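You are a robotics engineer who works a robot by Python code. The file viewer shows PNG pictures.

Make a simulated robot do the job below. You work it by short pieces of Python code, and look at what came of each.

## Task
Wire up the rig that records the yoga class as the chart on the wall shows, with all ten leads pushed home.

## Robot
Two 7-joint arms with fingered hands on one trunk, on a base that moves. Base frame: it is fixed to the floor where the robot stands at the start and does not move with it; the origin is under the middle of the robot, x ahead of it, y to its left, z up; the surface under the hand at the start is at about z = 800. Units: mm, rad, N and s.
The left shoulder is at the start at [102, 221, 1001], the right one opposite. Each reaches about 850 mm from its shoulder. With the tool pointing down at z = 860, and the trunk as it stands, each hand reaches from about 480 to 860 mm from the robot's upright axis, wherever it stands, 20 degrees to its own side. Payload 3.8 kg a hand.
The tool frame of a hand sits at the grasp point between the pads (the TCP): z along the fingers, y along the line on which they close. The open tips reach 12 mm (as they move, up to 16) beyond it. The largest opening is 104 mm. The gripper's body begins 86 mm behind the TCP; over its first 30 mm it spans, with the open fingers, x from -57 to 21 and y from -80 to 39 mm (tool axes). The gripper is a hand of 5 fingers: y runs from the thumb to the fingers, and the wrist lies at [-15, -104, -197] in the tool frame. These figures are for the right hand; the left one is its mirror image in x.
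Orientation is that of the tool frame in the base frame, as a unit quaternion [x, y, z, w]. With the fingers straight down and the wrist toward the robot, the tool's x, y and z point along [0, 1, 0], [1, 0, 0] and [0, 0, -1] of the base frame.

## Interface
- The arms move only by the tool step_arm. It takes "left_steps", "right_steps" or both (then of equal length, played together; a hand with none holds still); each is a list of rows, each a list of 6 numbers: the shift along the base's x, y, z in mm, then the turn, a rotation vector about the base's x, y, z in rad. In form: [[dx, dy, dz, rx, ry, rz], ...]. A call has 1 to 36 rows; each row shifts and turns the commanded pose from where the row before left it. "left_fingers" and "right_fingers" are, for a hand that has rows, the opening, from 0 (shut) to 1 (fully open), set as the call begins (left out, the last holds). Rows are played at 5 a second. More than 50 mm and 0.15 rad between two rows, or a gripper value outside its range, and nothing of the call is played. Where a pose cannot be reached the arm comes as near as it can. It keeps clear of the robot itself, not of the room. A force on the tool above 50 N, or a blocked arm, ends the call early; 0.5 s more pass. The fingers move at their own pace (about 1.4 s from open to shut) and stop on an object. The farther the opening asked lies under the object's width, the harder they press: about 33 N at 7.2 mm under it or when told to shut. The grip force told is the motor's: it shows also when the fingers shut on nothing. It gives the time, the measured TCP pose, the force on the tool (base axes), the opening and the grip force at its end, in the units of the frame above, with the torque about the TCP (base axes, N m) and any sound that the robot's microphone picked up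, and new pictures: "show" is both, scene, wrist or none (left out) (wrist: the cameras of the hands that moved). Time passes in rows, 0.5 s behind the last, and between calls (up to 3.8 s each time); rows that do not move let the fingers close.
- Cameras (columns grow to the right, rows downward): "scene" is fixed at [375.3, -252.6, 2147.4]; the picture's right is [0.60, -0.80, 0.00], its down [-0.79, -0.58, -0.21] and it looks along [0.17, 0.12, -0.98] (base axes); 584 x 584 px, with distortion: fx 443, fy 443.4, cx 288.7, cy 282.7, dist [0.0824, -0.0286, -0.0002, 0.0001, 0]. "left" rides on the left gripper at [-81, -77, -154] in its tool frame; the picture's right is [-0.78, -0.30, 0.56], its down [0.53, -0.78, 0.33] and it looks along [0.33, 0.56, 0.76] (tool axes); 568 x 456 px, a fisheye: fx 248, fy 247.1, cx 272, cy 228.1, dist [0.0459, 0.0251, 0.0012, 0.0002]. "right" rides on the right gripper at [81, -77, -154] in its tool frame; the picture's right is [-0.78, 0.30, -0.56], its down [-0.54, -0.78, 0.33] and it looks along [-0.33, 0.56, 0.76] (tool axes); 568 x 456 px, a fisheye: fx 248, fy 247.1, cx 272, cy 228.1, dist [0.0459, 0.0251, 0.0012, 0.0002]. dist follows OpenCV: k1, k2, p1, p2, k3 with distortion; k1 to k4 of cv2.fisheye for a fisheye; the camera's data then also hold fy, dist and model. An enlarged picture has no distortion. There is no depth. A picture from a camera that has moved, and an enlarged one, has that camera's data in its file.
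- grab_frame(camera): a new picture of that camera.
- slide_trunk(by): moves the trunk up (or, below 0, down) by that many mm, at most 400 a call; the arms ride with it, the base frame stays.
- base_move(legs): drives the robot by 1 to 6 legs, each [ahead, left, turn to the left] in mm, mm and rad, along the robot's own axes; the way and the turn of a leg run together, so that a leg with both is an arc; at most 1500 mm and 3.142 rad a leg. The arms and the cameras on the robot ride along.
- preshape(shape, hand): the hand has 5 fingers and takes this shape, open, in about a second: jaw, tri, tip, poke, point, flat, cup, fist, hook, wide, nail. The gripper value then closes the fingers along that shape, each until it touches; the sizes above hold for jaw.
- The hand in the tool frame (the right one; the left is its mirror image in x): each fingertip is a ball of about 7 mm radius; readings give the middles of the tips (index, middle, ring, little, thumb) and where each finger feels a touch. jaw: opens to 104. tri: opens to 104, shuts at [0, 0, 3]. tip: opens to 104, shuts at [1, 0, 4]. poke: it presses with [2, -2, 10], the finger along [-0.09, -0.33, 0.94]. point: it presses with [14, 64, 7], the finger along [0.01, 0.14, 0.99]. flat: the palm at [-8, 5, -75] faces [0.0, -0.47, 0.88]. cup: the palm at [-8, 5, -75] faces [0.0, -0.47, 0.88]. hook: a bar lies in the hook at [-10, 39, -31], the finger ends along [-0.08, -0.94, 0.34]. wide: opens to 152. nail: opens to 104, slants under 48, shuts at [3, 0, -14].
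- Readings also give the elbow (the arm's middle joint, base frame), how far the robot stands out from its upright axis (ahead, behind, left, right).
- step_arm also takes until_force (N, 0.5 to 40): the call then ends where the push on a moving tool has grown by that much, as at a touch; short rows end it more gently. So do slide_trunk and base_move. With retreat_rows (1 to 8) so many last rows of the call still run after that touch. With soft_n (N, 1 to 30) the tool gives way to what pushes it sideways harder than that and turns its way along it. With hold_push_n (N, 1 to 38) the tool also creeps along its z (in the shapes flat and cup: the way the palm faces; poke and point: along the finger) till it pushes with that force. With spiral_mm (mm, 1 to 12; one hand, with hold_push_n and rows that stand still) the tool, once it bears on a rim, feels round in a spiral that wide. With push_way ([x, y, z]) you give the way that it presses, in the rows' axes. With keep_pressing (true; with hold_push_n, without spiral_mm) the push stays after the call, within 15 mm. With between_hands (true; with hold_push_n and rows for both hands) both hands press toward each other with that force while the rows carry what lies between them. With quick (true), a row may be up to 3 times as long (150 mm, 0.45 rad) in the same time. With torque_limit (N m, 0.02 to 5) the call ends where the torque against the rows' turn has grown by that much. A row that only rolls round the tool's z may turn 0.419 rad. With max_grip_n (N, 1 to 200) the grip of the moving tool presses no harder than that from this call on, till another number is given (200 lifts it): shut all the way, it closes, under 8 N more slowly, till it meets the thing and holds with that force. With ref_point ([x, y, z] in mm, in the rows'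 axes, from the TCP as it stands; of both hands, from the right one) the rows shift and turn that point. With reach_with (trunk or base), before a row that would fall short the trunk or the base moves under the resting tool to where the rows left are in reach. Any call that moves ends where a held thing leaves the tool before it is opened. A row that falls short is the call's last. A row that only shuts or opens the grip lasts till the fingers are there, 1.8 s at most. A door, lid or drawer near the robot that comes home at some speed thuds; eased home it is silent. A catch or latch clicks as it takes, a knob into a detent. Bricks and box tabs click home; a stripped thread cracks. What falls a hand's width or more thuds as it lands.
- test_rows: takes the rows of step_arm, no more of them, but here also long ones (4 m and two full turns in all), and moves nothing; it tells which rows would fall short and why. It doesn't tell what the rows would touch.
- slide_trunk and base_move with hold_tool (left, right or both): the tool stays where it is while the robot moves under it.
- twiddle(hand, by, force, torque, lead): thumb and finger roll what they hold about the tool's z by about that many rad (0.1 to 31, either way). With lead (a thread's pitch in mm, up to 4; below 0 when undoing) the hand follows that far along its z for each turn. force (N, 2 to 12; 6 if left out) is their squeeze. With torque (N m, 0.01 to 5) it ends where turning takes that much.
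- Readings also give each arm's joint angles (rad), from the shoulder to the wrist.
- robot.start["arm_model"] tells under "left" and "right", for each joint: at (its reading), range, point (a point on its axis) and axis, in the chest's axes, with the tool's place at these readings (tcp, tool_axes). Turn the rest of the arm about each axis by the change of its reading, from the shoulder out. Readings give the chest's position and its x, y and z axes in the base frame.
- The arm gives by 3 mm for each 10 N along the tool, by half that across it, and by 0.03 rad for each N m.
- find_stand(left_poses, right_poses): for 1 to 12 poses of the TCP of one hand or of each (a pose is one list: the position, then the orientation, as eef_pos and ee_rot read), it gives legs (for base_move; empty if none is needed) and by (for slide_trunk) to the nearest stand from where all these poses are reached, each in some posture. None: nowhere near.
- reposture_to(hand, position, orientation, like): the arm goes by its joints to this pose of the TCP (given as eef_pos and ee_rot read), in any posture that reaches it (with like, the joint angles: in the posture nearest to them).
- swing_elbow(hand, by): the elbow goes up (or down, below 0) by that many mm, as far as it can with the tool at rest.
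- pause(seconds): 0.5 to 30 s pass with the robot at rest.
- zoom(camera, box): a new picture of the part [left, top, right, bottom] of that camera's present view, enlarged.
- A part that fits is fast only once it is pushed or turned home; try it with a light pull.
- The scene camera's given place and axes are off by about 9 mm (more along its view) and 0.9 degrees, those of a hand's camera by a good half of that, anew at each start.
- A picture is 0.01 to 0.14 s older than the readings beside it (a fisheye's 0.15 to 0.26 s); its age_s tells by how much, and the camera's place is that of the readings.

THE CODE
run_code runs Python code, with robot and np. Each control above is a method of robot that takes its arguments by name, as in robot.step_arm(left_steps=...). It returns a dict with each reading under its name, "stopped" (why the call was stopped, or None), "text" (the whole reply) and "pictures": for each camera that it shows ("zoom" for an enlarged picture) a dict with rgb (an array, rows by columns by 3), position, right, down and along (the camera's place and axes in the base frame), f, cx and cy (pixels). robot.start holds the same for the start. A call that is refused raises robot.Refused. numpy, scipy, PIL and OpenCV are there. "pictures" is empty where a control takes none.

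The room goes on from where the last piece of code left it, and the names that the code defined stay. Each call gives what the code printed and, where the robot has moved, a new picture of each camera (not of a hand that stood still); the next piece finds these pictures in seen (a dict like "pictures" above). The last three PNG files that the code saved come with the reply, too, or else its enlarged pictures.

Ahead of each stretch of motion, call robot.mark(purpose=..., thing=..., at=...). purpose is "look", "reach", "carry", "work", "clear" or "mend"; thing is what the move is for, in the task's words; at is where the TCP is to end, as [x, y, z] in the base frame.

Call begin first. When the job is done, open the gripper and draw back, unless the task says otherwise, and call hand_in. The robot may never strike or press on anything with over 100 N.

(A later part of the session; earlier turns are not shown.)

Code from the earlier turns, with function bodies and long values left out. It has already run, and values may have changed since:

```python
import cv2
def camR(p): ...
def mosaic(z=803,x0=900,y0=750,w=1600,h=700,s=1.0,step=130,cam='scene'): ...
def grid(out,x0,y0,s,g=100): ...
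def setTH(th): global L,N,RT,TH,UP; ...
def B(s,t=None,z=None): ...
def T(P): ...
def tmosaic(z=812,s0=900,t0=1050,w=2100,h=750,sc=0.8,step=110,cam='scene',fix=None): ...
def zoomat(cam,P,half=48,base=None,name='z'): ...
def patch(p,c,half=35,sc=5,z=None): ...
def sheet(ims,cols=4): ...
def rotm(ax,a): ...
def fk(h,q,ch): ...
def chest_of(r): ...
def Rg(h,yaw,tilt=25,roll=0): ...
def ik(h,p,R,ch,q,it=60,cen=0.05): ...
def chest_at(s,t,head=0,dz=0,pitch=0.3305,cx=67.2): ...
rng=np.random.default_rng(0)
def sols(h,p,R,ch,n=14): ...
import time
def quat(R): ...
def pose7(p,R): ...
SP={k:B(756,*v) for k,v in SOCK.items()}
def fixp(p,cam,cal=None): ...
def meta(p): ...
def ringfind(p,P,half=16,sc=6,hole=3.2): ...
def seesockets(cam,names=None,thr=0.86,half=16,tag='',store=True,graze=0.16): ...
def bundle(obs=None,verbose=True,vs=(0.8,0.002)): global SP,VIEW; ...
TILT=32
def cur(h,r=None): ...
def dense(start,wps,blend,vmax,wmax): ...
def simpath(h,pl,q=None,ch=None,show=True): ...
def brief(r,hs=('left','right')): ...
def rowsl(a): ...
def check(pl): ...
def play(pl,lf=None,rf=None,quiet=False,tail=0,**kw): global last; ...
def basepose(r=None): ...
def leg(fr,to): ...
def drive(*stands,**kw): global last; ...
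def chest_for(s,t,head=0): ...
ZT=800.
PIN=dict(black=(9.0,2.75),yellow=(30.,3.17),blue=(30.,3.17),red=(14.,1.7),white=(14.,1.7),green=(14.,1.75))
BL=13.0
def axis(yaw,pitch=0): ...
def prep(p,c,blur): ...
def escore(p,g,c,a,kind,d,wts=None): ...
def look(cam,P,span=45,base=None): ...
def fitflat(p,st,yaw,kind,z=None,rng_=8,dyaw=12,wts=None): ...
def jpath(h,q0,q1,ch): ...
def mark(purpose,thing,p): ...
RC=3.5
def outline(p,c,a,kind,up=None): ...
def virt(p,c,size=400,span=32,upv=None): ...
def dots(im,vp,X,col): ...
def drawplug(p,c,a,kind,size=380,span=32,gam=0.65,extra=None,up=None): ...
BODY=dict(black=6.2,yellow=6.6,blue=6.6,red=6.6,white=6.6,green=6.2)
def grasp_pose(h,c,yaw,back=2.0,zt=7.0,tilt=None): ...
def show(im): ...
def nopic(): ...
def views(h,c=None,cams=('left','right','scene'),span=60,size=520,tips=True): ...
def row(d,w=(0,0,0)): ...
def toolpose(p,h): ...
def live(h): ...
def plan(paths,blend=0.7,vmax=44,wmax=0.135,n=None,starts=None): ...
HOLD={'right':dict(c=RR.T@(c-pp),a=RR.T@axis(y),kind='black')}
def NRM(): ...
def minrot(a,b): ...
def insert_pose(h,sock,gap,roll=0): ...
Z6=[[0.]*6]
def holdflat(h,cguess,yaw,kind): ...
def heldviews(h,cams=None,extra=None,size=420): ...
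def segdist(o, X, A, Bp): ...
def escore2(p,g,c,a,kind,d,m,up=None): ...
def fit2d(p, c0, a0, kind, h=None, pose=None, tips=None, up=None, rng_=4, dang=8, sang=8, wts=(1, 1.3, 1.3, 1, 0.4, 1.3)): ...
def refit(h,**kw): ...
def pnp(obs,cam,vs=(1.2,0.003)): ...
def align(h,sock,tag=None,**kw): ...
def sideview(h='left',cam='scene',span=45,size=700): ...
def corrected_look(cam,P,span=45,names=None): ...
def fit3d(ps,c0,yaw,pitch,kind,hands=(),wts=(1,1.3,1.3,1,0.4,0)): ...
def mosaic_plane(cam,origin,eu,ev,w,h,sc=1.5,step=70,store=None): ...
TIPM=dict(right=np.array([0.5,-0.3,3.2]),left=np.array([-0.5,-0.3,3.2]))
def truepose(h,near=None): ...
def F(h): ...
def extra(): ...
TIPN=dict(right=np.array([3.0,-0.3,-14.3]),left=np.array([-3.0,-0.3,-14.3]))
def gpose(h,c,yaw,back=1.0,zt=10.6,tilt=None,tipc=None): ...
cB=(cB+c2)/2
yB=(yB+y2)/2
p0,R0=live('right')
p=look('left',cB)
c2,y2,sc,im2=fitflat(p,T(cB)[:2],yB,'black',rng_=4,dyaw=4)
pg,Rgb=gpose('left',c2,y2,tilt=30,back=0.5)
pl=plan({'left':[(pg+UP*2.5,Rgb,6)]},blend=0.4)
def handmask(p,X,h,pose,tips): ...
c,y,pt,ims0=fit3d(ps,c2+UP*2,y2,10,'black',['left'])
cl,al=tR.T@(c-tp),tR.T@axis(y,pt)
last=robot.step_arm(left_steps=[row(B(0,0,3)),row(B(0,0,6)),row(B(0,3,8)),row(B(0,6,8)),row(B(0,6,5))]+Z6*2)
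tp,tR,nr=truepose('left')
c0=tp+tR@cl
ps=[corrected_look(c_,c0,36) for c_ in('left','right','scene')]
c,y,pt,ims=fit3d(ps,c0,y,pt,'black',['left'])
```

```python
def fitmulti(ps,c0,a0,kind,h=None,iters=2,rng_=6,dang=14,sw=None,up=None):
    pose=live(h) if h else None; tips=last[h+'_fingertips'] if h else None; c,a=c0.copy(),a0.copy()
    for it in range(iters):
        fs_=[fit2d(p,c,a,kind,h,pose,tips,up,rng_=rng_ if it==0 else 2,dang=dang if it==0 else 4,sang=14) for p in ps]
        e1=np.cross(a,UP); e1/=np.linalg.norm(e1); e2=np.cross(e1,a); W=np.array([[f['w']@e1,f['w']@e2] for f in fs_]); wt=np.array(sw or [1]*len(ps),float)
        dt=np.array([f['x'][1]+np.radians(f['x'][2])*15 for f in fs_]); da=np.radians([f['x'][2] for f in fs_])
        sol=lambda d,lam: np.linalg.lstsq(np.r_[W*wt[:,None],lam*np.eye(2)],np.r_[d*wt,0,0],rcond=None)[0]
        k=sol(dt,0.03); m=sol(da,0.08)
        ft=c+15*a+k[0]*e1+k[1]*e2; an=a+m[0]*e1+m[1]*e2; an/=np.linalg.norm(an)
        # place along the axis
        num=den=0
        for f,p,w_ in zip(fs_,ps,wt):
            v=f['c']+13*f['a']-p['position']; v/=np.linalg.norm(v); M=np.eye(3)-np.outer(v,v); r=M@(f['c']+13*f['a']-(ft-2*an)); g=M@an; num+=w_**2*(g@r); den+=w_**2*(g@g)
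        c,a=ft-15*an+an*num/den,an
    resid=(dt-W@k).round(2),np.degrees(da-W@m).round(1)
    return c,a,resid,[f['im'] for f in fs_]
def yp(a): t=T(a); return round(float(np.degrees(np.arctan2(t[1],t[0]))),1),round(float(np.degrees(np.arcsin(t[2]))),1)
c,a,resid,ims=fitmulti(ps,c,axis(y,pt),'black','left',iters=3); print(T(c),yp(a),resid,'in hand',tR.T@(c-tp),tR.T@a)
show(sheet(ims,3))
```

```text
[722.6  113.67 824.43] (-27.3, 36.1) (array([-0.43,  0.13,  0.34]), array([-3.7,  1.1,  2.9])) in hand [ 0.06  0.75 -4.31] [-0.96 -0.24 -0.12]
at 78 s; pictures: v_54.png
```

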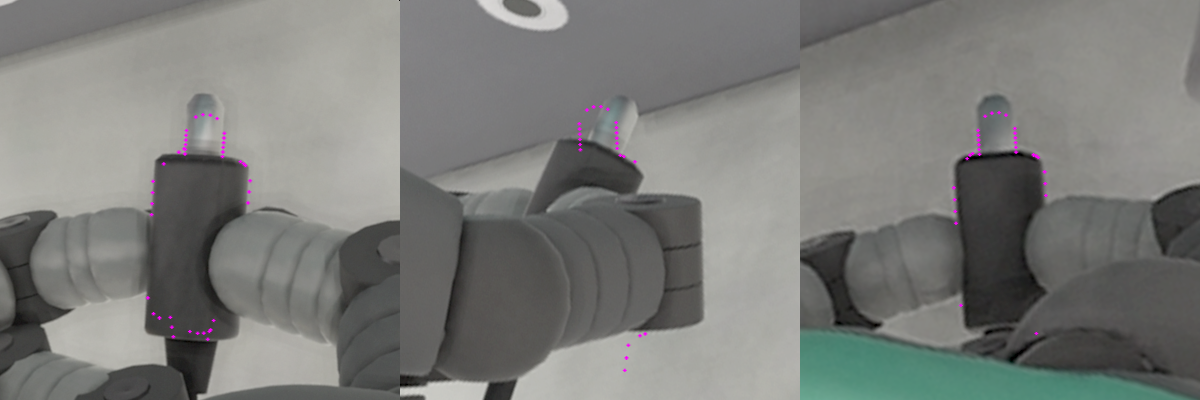

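```python
def nrm(v): return v/np.linalg.norm(v,axis=-1,keepdims=True)
def outlineN(o,c,a,kind,up=UP):
    v=nrm(c-o); w=nrm(np.cross(a,v)); u=np.cross(w,a); e2=nrm(up-(a@up)[:,None]*a); e1=np.cross(a,e2); dot=lambda x,y:(x*y).sum(-1,keepdims=True)
    pl,pr=PIN[kind]; rb=BODY[kind]; X=[];Nn=[];lab=[]
    sup=lambda d,sh=0:(rb-RC)*(np.tanh(8*dot(d,e1))*e1+np.tanh(8*dot(d,e2))*e2)+(RC-sh)*d
    for sg in(1,-1):
        s_=sup(sg*w)
        for k in np.linspace(-BL+2,BL-1.5,12): X.append(c+k*a+s_); Nn.append(sg*w); lab.append(0)
        for k in np.linspace(BL+2.5,BL+pl-2.5,6 if pl<20 else 10): X.append(c+k*a+sg*pr*w); Nn.append(sg*w); lab.append(1)
        for k in (2.5,4.5,6.5): X.append(c-(BL+k)*a+sg*(3.9-0.17*k)*w); Nn.append(sg*w); lab.append(4)
    av=dot(a,v)
    for e,lb in((1,2),(-1,3)):
        side=np.where(e*av<0,1.,-1.)
        for ph in(-1.1,-.85,-.6,.6,.85,1.1): X.append(c+e*(BL-0.1)*a+sup(np.sin(ph)*w+side*np.cos(ph)*u,0.5)); Nn.append(e*a); lab.append(lb)
    f=nrm(a-av*v)
    for ph in(-0.7,-0.25,0.25,0.7): d=np.cos(ph)*f+np.sin(ph)*w; X.append(c+(BL+pl-pr)*a+pr*d); Nn.append(d); lab.append(5)
    return np.stack(X,1),np.stack(Nn,1),np.array(lab)
PIN['black']=(9.5,2.75)
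def mkview(p,c0,a0,kind,hands,res=8):
    span=36 if PIN[kind][0]<20 else 48; cc=c0+a0*PIN[kind][0]/2; size=2*span*res
    im,vp=virt(p,cc,size,span,upv=a0); valid=cv2.erode((im.sum(2)>0).astype('uint8'),np.ones((15,15),'uint8'))
    n=size//4; uu,vv=np.meshgrid(np.arange(n)*4.+2,np.arange(n)*4.+2); X=cc+((uu.ravel()-size/2)/res)[:,None]*vp['right']+((vv.ravel()-size/2)/res)[:,None]*vp['down']; m=np.ones(len(X),bool)
    for h,(po,ti) in hands.items(): m&=handmask(p,X,h,po,ti)
    m=cv2.resize(m.reshape(n,n).astype(np.float32),(size,size))*valid
    return dict(im=im,vp=vp,mask=cv2.GaussianBlur(m.astype(np.float32),(0,0),3),g=np.sqrt(im.astype(np.float32)/255),res=res,cache={},R=camR(vp))
def vscore(V,c,a,kind,bl,d,wts,up=UP):
    if bl not in V['cache']: V['cache'][bl]=cv2.GaussianBlur(V['g'],(0,0),bl*V['res'])
    g=V['cache'][bl]; vp=V['vp']; X,Nn,lab=outlineN(vp['position'],c,a,kind,up)
    def px(Y): q=(Y-vp['position'])@V['R']; return (q[...,0]/q[...,2]*vp['f']+vp['cx']).astype(np.float32),(q[...,1]/q[...,2]*vp['f']+vp['cy']).astype(np.float32)
    sm=lambda G,Y: cv2.remap(G,*px(Y),cv2.INTER_LINEAR,borderMode=cv2.BORDER_REPLICATE)
    e=np.tanh(np.linalg.norm(sm(g,X+d*Nn)-sm(g,X-d*Nn),axis=2)/0.22)
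    return (e*sm(V['mask'],X)*np.array(wts)[lab]).sum(1)
def axesN(yaw,pitch):
    y,p=np.radians(yaw)[:,None],np.radians(pitch)[:,None]; return np.cos(p)*(np.cos(y)*N+np.sin(y)*L)+np.sin(p)*UP
def cem(ps,c0,yaw,pitch,kind,hands=(),sd=(2.5,2.5,2.5,6,8),pw=0.5,wts=(1,1.2,1.3,1,0.4,1.2),vw=None,runs=3,size=420,pri=None):
    HD={h:(live(h),last[h+'_fingertips']) for h in hands}; a0=axis(yaw,pitch); Vs=[mkview(p,c0,a0,kind,HD) for p in ps]; sd=np.array(sd,float); pri=sd if pri is None else np.array(pri,float); vw=vw or [1]*len(ps)
    def sc(x,bl,d):
        c=c0+B(x[:,:3]); a=axesN(yaw+x[:,3],pitch+x[:,4]); return sum(w_*vscore(V,c,a,kind,bl,d,wts) for V,w_ in zip(Vs,vw))-pw*((x/pri)**2).sum(1)
    out=[]
    for r in range(runs):
        mu=np.zeros(5); C=np.diag(sd**2)*(1+0.5*r)
        for it in range(13):
            bl,d=(0.55,0.8) if it<5 else (0.35,0.55) if it<9 else (0.2,0.35); n=2500 if it==0 else 500
            x=rng.multivariate_normal(mu,C,n); s=sc(x,bl,d); el=x[np.argsort(-s)[:30]]; mu=el.mean(0); C=np.cov(el.T)*1.4+np.diag((sd*0.01)**2)
        out.append((float(sc(mu[None],0.2,0.35)[0]),mu))
    s,mu=max(out,key=lambda o:o[0]); c=c0+B(mu[:3]); a=axis(yaw+mu[3],pitch+mu[4]); ims=[]
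    for V in Vs:
        k=size/V['im'].shape[0]; im=cv2.resize((255*(V['im']/255.)**0.65*(0.8+0.2*V['mask'][...,None])).astype('uint8'),(size,size),interpolation=cv2.INTER_AREA); vp=dict(V['vp']); vp['f']*=k; vp['cx']=vp['cy']=size/2-0.3
        dots(im,vp,outlineN(vp['position'],c[None],a[None],kind)[0][0],(255,0,255) if kind!='red' else (0,255,255)); ims.append(im)
    return dict(c=c,a=a,score=s,all=[(round(o[0],1),o[1].round(1)) for o in out],ims=ims,tip=c+a*(BL+PIN[kind][0]))
t0=time.time(); f=cem(ps,tp+tR@np.array([-2.5,-1.5,-11.]),-14,8,'black',['left']); print(time.time()-t0,T(f['c']),yp(f['a']),f['all'],'in hand',tR.T@(f['c']-tp),tR.T@f['a'])
show(sheet(f['ims'],3))
```

```text
4.110076904296875 [721.08 111.48 831.41] (-13.4, 2.7) [(53.6, array([ 0. , -0.2, -0.2,  0.8, -5.3])), (53.8, array([-0. , -0.2, -0.1,  0.6, -5.3])), (53.7, array([-0. , -0.2, -0. ,  0.7, -5.4]))] in hand [ -2.48  -1.68 -10.89] [-0.89 -0.05  0.46]
at 78 s; pictures: v_55.png
```

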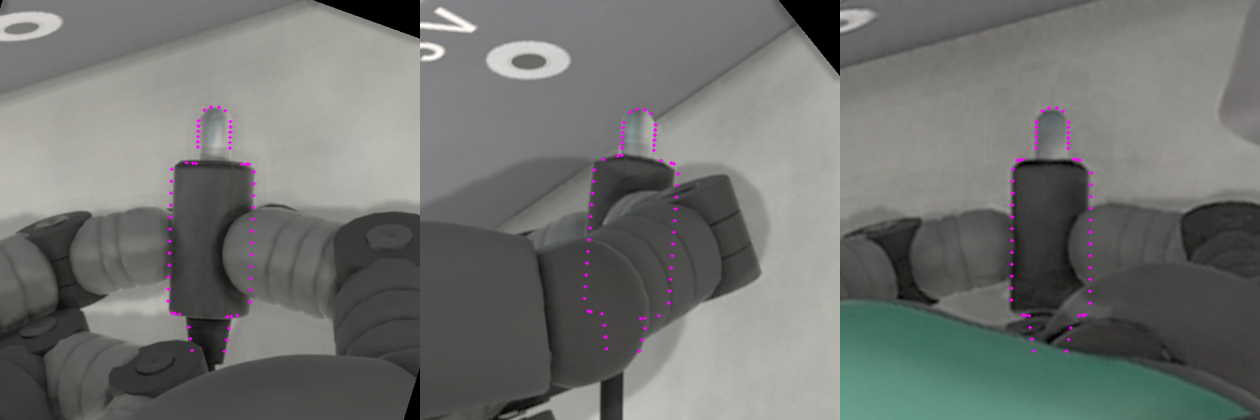

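```python
HOLD['left']=dict(c=tR.T@(f['c']-tp),a=tR.T@f['a'],kind='black',up=tR.T@UP)
def insert_pose(h,sock,gap,roll=0,tilt=30):
    H=HOLD[h]; n=NRM(); R=Rg(h,0,tilt,roll); R=minrot(R@H['a'],n)@R
    c=SP[sock]-n*(gap+BL+PIN[H['kind']][0]); return c-R@H['c'],R
def measure(h,sock=None,cams=None,sd=(1.2,1.2,1.5,3,4),update=True,**kw):
    H=HOLD[h]; tp,tR,nr=truepose(h); c0=tp+tR@H['c']; y0,p0=yp(tR@H['a'])
    ps=[corrected_look(c_,c0+tR@H['a']*PIN[H['kind']][0]/2,44 if PIN[H['kind']][0]<20 else 58) for c_ in (cams or (h,'scene'))]; ps=[p for p in ps if p is not None]
    f=cem(ps,c0,y0,p0,H['kind'],[h],sd=sd,**kw); f['tp'],f['tR']=tp,tR
    ch_,ah=tR.T@(f['c']-tp),tR.T@f['a']
    print(h,'rings',[p.get('nr') for p in ps],'scores',[o[0] for o in f['all']],'change',T(f['c']-c0).round(1),'yaw,pitch',yp(f['a']),'was',(y0,p0),'in hand',ch_.round(1),ah.round(3))
    if update: H['c'],H['a']=ch_,ah
    if sock: f['e']=T(SP[sock]-f['tip']); print('   socket - tip (s,t,z)',f['e'].round(2))
    return f
pi,Ri=insert_pose('left','P5',7)
pl=plan({'left':[(pi+B(-5,-6,1),Ri,12),(pi,Ri,6)]},starts={'left':(tp,tR)}); simpath('left',pl['left'])
play(pl,lf=0,max_grip_n=17,tail=3); print(last['left_fingertips'])
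f=measure('left','P5',cams=('left','scene','right'))
show(sheet(f['ims'],3))
```

```text
left sim err 0.0 margin,row,joint (0.41, 0, 5) q [ 1.73  0.28 -1.96  1.16 -2.14  1.55 -0.35] elbow [ 418.  246. 1102.]
left T [739.3 141.8 824.1] yaw 3.5 pitch -4.7 F [-0.9 -0.4 -1. ] gap 6.4 grip 7.2 q [ 1.52  0.32 -1.61  1.16 -2.45  1.69 -0.47]
  t 79.8 stopped: None | left_mean force: [-0.24, -0.01, 0.23] | left_touch: [[-3.3, 4.7, -13.4], -, -, -, [-1.2, -8.3, -13.9]] | right_mean force: [0.15, 0.0, 0.38] | left joints allow a turn about the tool's z of: [1.396, -4.189]
[[-2.9, 10.5, -13.3], [9.2, -2.1, -58.6], [25.1, -4.8, -65.2], [37.3, -6.0, -70.0], [-2.0, -14.0, -14.8]]
left rings [4, None, 7] scores [44.3, 44.4, 44.6] change [-0.  -0.3  0.6] yaw,pitch (-0.1, -0.0) was (0.6, 0.0) in hand [ -2.7  -2.  -11.5] [-0.89 -0.06  0.46]
   socket - tip (s,t,z) [ 7.04 -0.35  0.14]
at 80 s; pictures: scene, left, v_59.png
```

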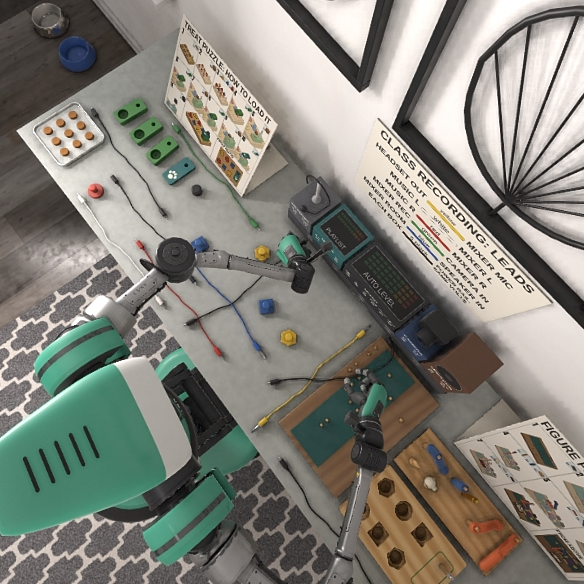

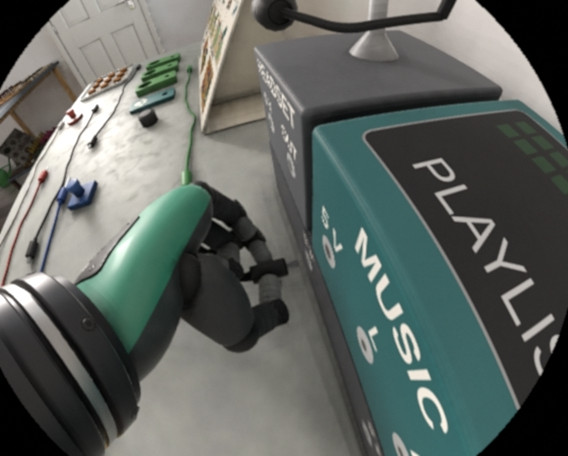

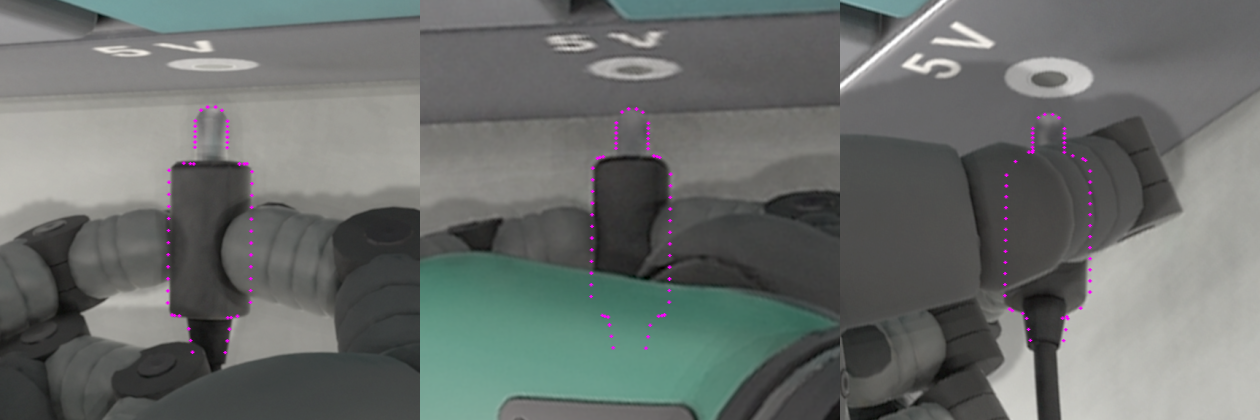

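```python
last=robot.step_arm(left_steps=Z6*3,left_fingers=0,max_grip_n=26); brief(last,['left']); print(last['left_fingertips'])
f=measure('left','P5',cams=('left','scene','right'))
show(sheet(f['ims'],3))
```

```text
left T [739.3 141.9 824.1] yaw 3.5 pitch -4.7 F [0.1 0.4 0. ] gap 6.8 grip 11.8 q [ 1.52  0.33 -1.61  1.16 -2.45  1.69 -0.47]
  t 80.5 stopped: None | left_mean force: [0.08, -0.06, -0.41] | left_touch: [[-4.4, 5.7, -12.6], -, -, -, [-3.3, -8.0, -13.0]] | right_mean force: [0.13, 0.07, 0.25] | left joints allow a turn about the tool's z of: [1.396, -4.189]
[[-3.9, 9.3, -12.6], [9.2, -2.1, -58.6], [25.1, -4.8, -65.2], [37.3, -6.0, -70.0], [-1.5, -13.7, -15.9]]
left rings [4, None, 7] scores [42.8, 42.6, 43.2] change [ 0.  -0.1  0.8] yaw,pitch (-1.2, 0.2) was (-0.1, -0.0) in hand [ -3.1  -2.  -12.2] [-0.89 -0.08  0.45]
   socket - tip (s,t,z) [ 7.06  0.14 -0.65]
at 81 s; pictures: scene, v_63.png
```

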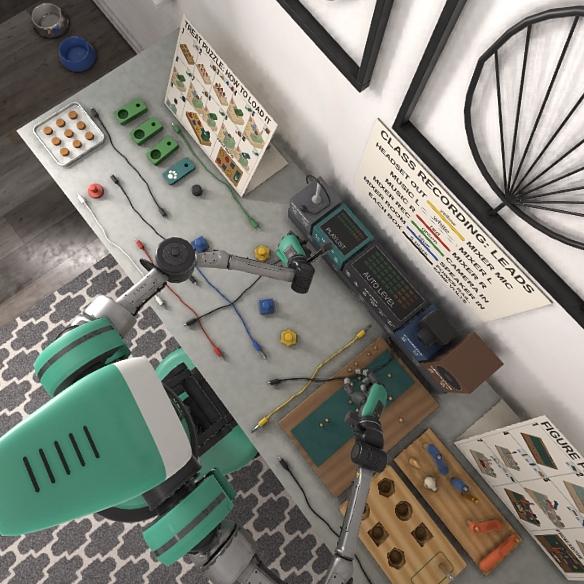

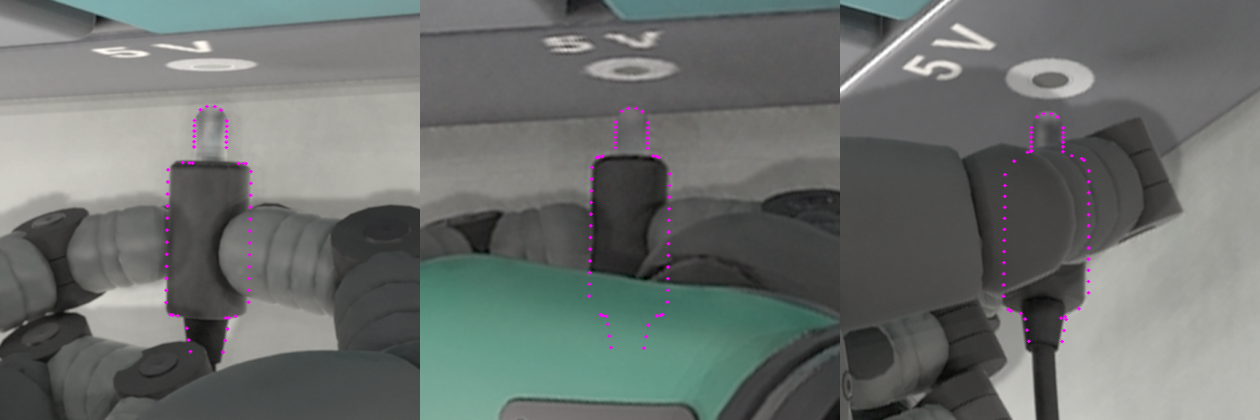

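```python
print(robot.test_rows(left_steps=[row(N*11)]*2)['text'][:30])
e=f['e']; mark('work','push black lead into the power rail 5 V',cur('left')[0]+N*17)
p1=cur('left')[0]; cmd=0
for i,d in enumerate([6.5,2,2,2,2,2,2,2]):
    v=NRM()*d+(B(0,e[1],e[2]*0.7) if i==0 else 0); cmd+=d
    last=robot.step_arm(left_steps=([row(v/2)]*2 if i==0 else [row(v)])+Z6*2); print(cmd,T(cur('left')[0]-p1).round(1),F('left').round(1),last['left_finger_gap'],last['left_finger_force'],np.array(last['left_fingertips'])[[0,4]].ravel(),extra())
    if np.linalg.norm(F('left'))>8.5 or last['stopped'] or extra(): break
views('left',c=SP['P5']-N*14,span=30,tips=False)
```

```text
every row is in reach
left fin
6.5 [5.8 1.3 1.5] [-0.1  0.2 -0.2] 6.8 11.6 [ -3.9   9.3 -12.6  -1.5 -13.7 -15.9] []
8.5 [8.3 0.8 1.8] [-1.9 -0.2 -1. ] 4.9 16.9 [ -3.2   9.3 -12.6  -2.1 -12.  -15.3] []
10.5 [11.2  1.4  2. ] [-3.1 -0.9 -0.5] 4.9 26.3 [ -3.7   8.8 -13.7  -2.1 -12.  -15.3] []
12.5 [11.4  1.3  1.8] [-5.  -1.2 -0.4] 5.2 25.9 [ -2.7   8.9 -13.1  -2.1 -12.  -15.3] []
14.5 [11.5  0.7  1.4] [-7.  -1.8  0. ] 5.2 25.9 [ -2.7   8.9 -13.1  -2.1 -12.  -15.3] []
16.5 [11.8  0.8  1.5] [-9.2 -1.3 -1. ] 5.2 26.4 [ -2.7   8.9 -13.1  -1.1 -11.7 -14.5] []
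at 86 s; pictures: scene, left, v_64.png
```

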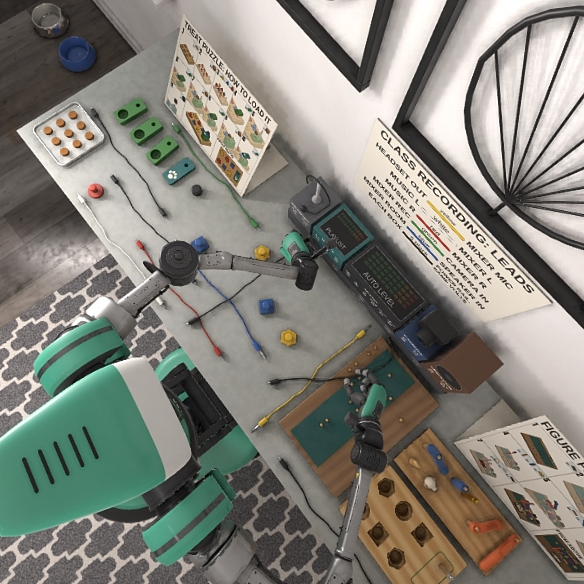

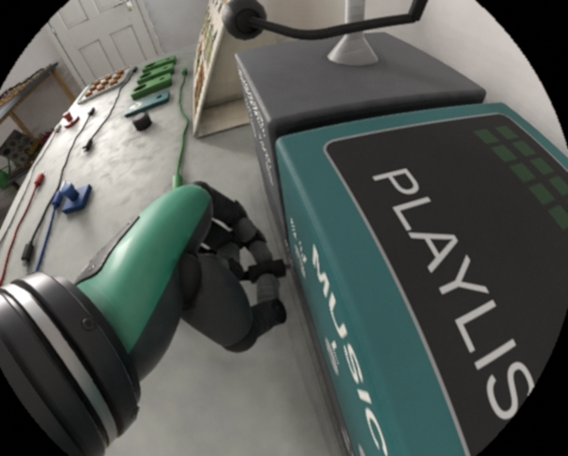

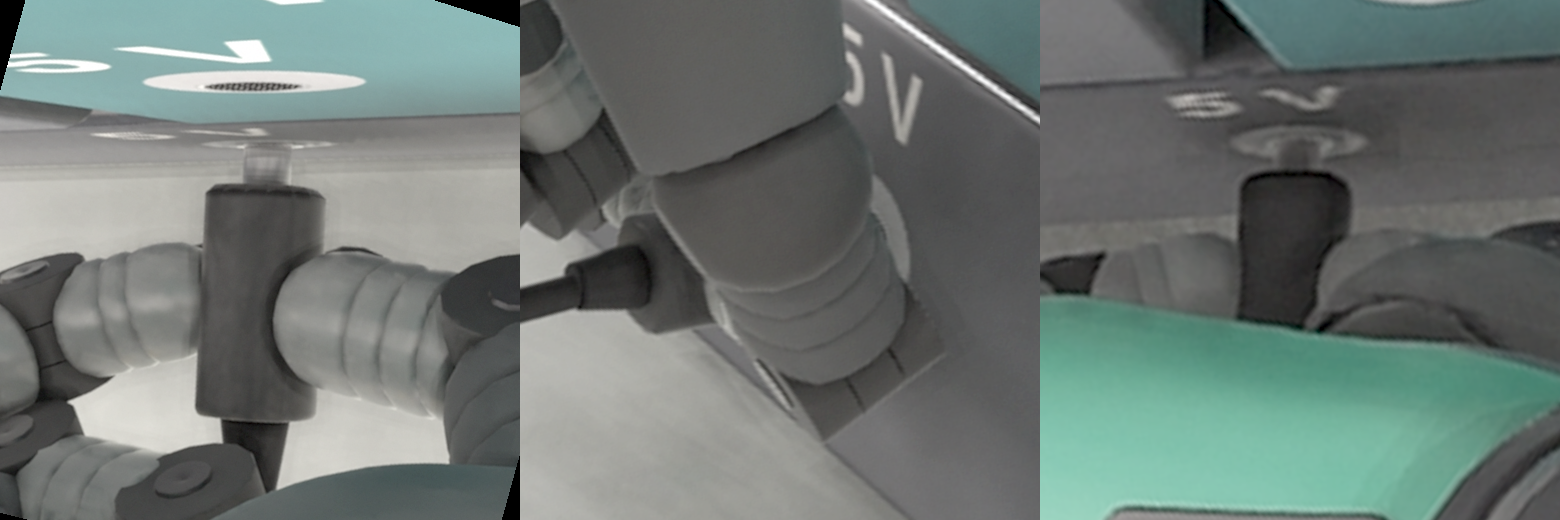

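```python
for i,d in enumerate([2.5]*5):
    cmd+=d
    last=robot.step_arm(left_steps=[row(NRM()*d)]+Z6*2); print(cmd,T(cur('left')[0]-p1).round(1),F('left').round(1),last['left_finger_gap'],last['left_finger_force'],np.array(last['left_fingertips'])[[0,4]].ravel(),extra())
    if np.linalg.norm(F('left'))>17 or last['stopped'] or extra(): break
views('left',c=SP['P5']-N*14,span=30,tips=False)
```

```text
19.0 [13.8 -0.5  1.5] [-11.1  -0.6  -0.6] 5.2 26.2 [ -2.7   8.9 -13.1  -1.  -12.2 -16.3] []
21.5 [16.5  1.   1.6] [-9.  -0.2 -0.3] 5.2 26.2 [ -2.7   8.9 -13.1  -1.  -12.2 -16.3] ['heard: snap']
at 87 s; pictures: scene, left, v_65.png
```

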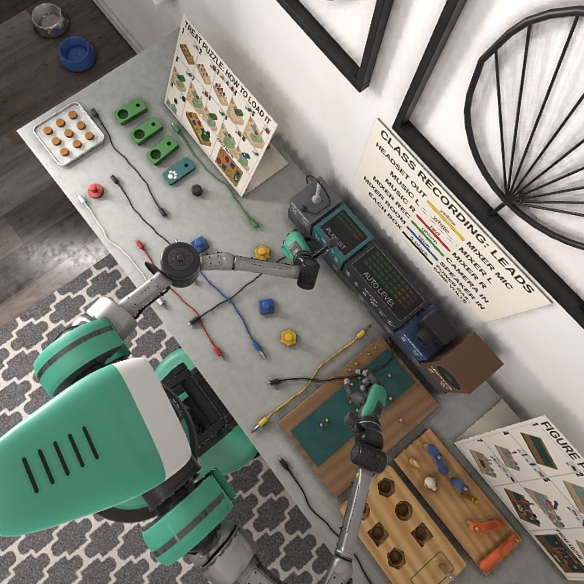

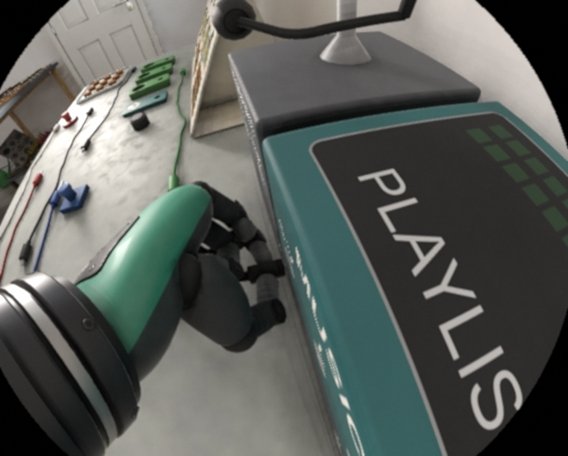

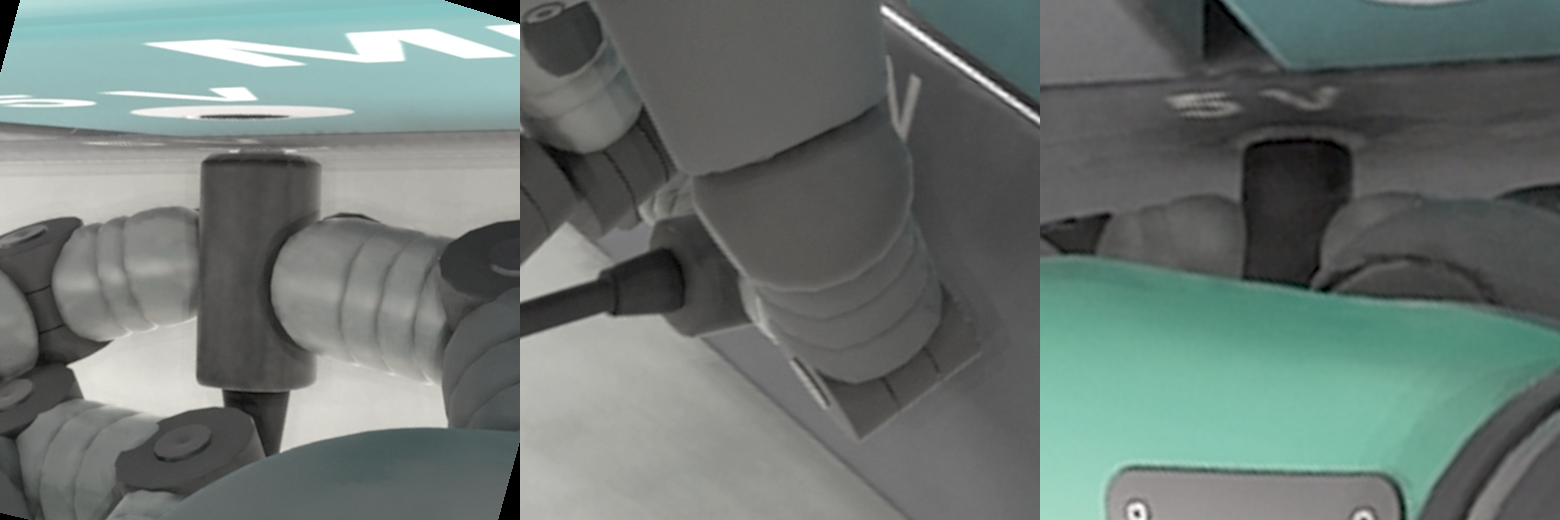

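```python
p2=cur('left')[0]
last=robot.step_arm(left_steps=[row(-NRM()*4)]*2+Z6*2); print(T(cur('left')[0]-p2).round(1),F('left').round(1),last['left_finger_force'],extra())
d=max(0,-F('left')[0])*0.8+2.0
last=robot.step_arm(left_steps=[row(-NRM()*d)]+Z6*2); print(d,T(cur('left')[0]-p2).round(1),F('left').round(1),last['left_finger_force'],extra())
views('left',c=SP['P5']-N*14,span=30,tips=False)
```

```text
[-1.2 -0.8 -0.7] [ 3.8 -2.1 -1.2] 25.8 []
2.0 [-1.6 -1.7  0. ] [ 8.  -3.3 -2.2] 25.8 []
at 89 s; pictures: scene, left, v_66.png
```

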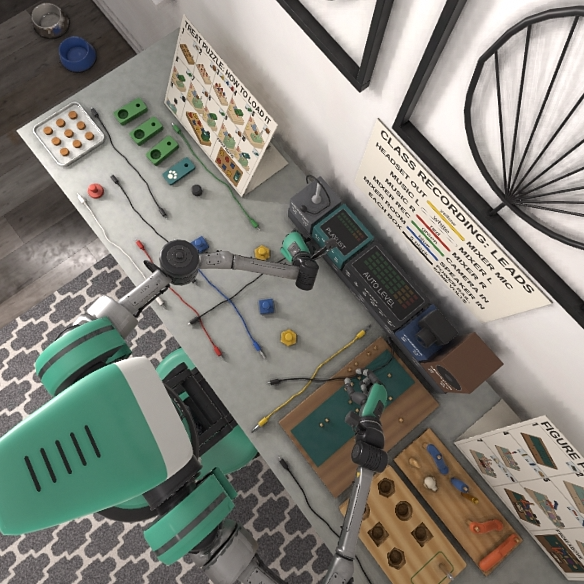

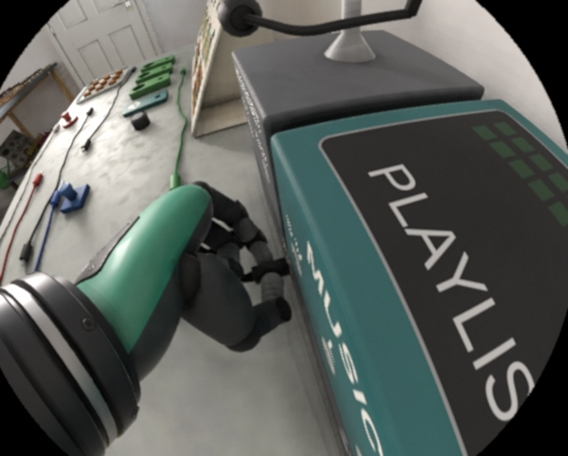

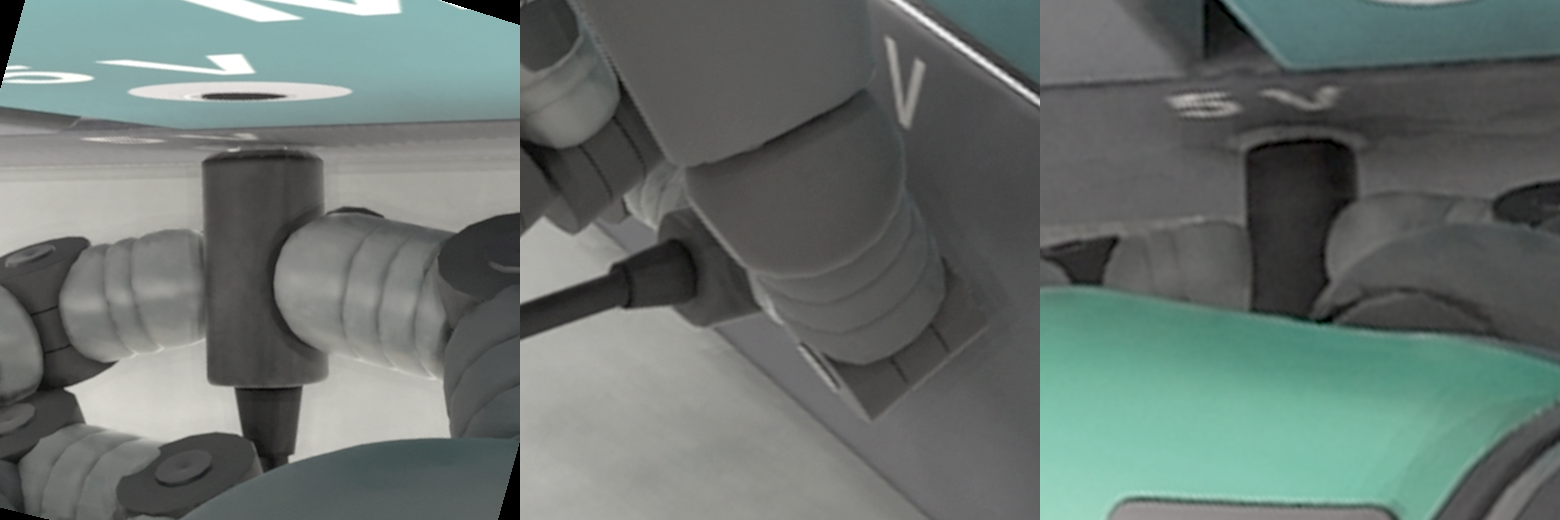

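```python
USED={'P5'}
mark('clear','black lead at the power rail 5 V',B(690,141,900))
last=robot.step_arm(left_steps=[row(NRM()*4.5+B(0,1,0.5))]+Z6); print(F('left'))
last=robot.step_arm(left_steps=Z6,left_fingers=0.2); print(last['left_fingertips'],F('left'),extra())
p0,R0=live('left')
pl=plan({'left':[(p0+B(-3,0,22),R0,12),(p0+B(-60,20,70),R0),(B(560,180,930),Rg('left',70,34))]}); simpath('left',pl['left']); play(pl,lf=0.24)
views('left',c=SP['P5']-N*14,span=40,tips=False,cams=('scene','right'))
mark('reach','black power lead for the mixer',B(416,-130,800))
drive((72,-335))
```

```text
[-1.96 -3.93 -2.9 ]
[[-1.9, 17.7, -12.9], [10.3, -3.9, -48.5], [25.2, -7.0, -56.8], [37.3, -8.0, -63.2], [-3.6, -18.6, -14.6]] [-0.54 -0.24 -1.44] []
left sim err 0.7 margin,row,joint (0.0, 13, 6) q [ 2.1   0.29 -2.19  1.4  -1.19  2.01  0.75] elbow [ 404.  252. 1200.]
left T [560.6 181.1 927.8] yaw 70.1 pitch 2.1 F [-1.1 -0.3  0. ] gap 24.5 grip 0.2 q [ 2.09  0.29 -2.2   1.39 -1.2   1.99  0.75]
  t 95.2 stopped: None | left joints allow a turn about the tool's z of: [3.665, -2.269]
base [  70.8 -334.3] 0.2
left T [ 562.4 -121.5  928.2] yaw 70.1 pitch 2.1 F [ 0.1  0.  -0.2] gap 24.5 grip 0.0 q [ 2.09  0.29 -2.2   1.39 -1.2   1.99  0.74]
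right T [ 591.7 -553.8  929. ] yaw 90.1 pitch 9.9 F [-0.8 -0.2  0.6] gap 25.8 grip 0.2 q [ 1.69  1.45 -1.68  2.   -1.36  0.51 -2.51]
  t 97.9 stopped: None |
at 98 s; pictures: scene, right, left, v_67.png
```

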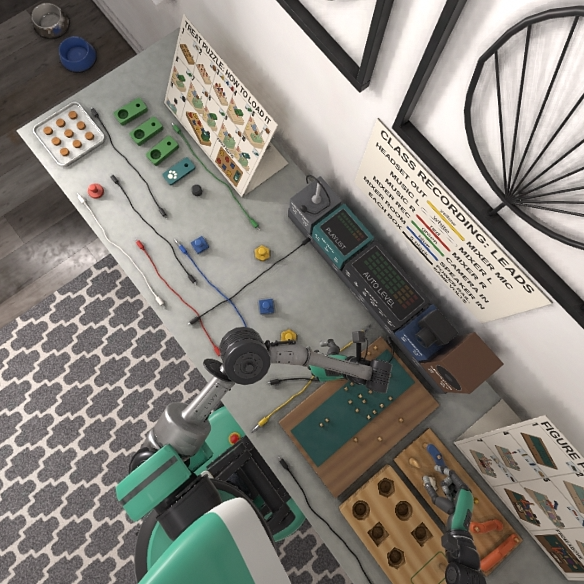

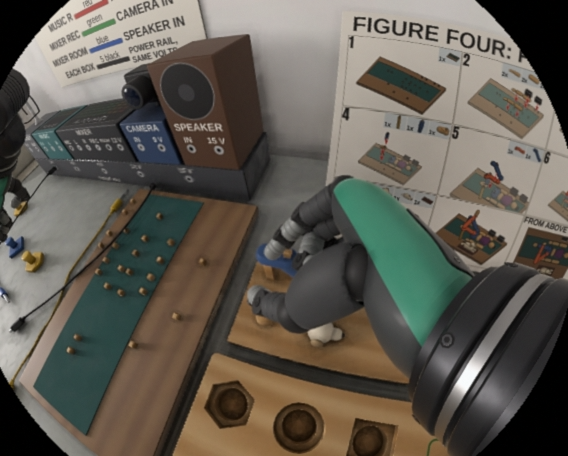

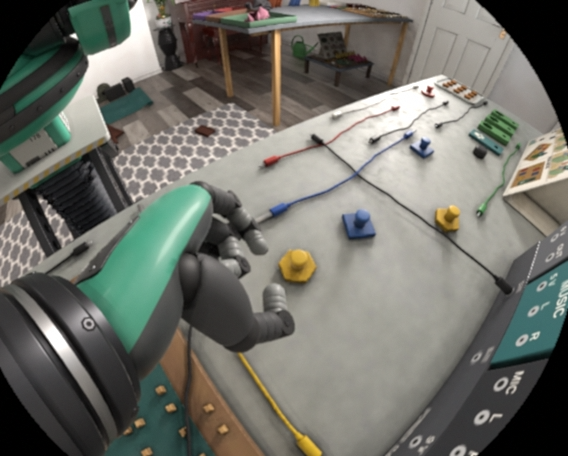

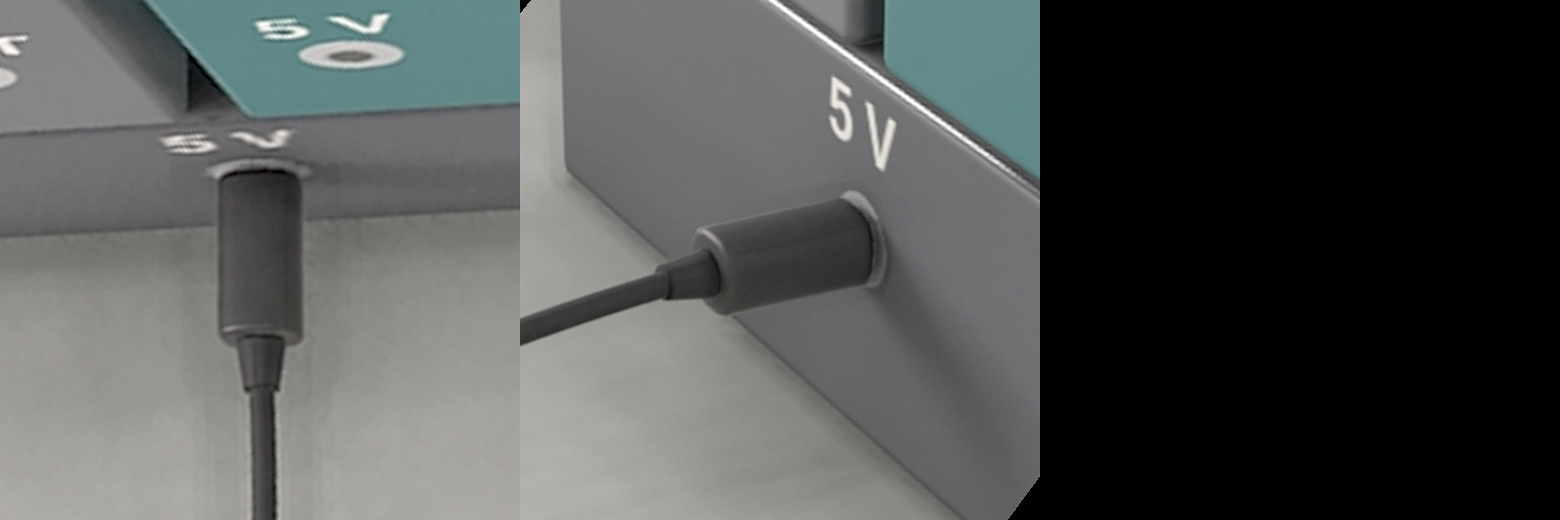

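```python
TILT=35
def ok_plan(pl,minmg=0.02,verbose=True):
    good=True
    for h in pl:
        q,Ps=simpath(h,pl[h],show=verbose)
    c=check(pl); 
    if 'every row is in reach' not in c['text']: print(c['text'][:400]); good=False
    return good
def go(paths,lf=None,rf=None,tail=1,starts=None,quiet=False,blend=0.7,vmax=44,wmax=0.135,**kw):
    pl=plan(paths,starts=starts,blend=blend,vmax=vmax,wmax=wmax)
    if not ok_plan(pl,verbose=not quiet): raise RuntimeError('path not in reach')
    r=play(pl,lf=lf,rf=rf,tail=tail,**kw)
    if r['stopped']: raise RuntimeError(r['stopped'])
    return r
def find(st,yaw,kind,cam='scene',z0=None,rng_=10,dyaw=16):
    z=(z0 or ZT)+BODY[kind]; p=look(cam,B(st[0],st[1],z),span=45 if PIN[kind][0]<20 else 58); c,y,sc,im=fitflat(p,st,yaw,kind,z=z,rng_=rng_,dyaw=dyaw); print(cam,kind,T(c).round(1),round(y,1),'score',round(sc,1)); return c,y,im
def gpose(h,c,yaw,back=1.0,z0=None,tilt=None):
    R=Rg(h,yaw,tilt or TILT); p=np.array(c,float)-back*axis(yaw); p[2]=(z0 or ZT)+9.0
    return p-R@(TIPN[h] if last[h+'_shape']=='nail' else TIPM[h]),R
c,y,im=find((416,-130),157,'black')
pg,Rgb=gpose('left',c,y)
go({'left':[(B(470,-125,880),Rg('left',115,30)),(pg+UP*50,Rgb),(pg+UP*18,Rgb,18)]},tail=2)
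c,y,im2=find(T(c)[:2],y,'black','left',rng_=5,dyaw=4)
show(sheet([im,im2],2))
```

```text
scene black [ 415.7 -130.4  806.2] 154.9 score 25.4
left sim err 0.3 margin,row,joint (0.0, 0, 6) q [ 1.55  0.93 -1.76  1.65 -0.92  1.59  1.96] elbow [ 324.  102. 1076.]
left T [ 411.6 -126.8  817.6] yaw 154.8 pitch 0.0 F [-0.   0.5  0.9] gap 24.5 grip 0.0 q [ 1.84  0.85 -2.15  1.64 -0.73  1.46  1.84]
  t 101.5 stopped: None | left_mean force: [-0.45, 0.18, -0.16] | right_mean force: [-0.23, 0.11, 0.02] | left joints allow a turn about the tool's z of: [5.061, -1.047]
left black [ 417.4 -128.5  806.2] 159.8 score 22.0
at 102 s; pictures: scene, right, left, v_68.png
```

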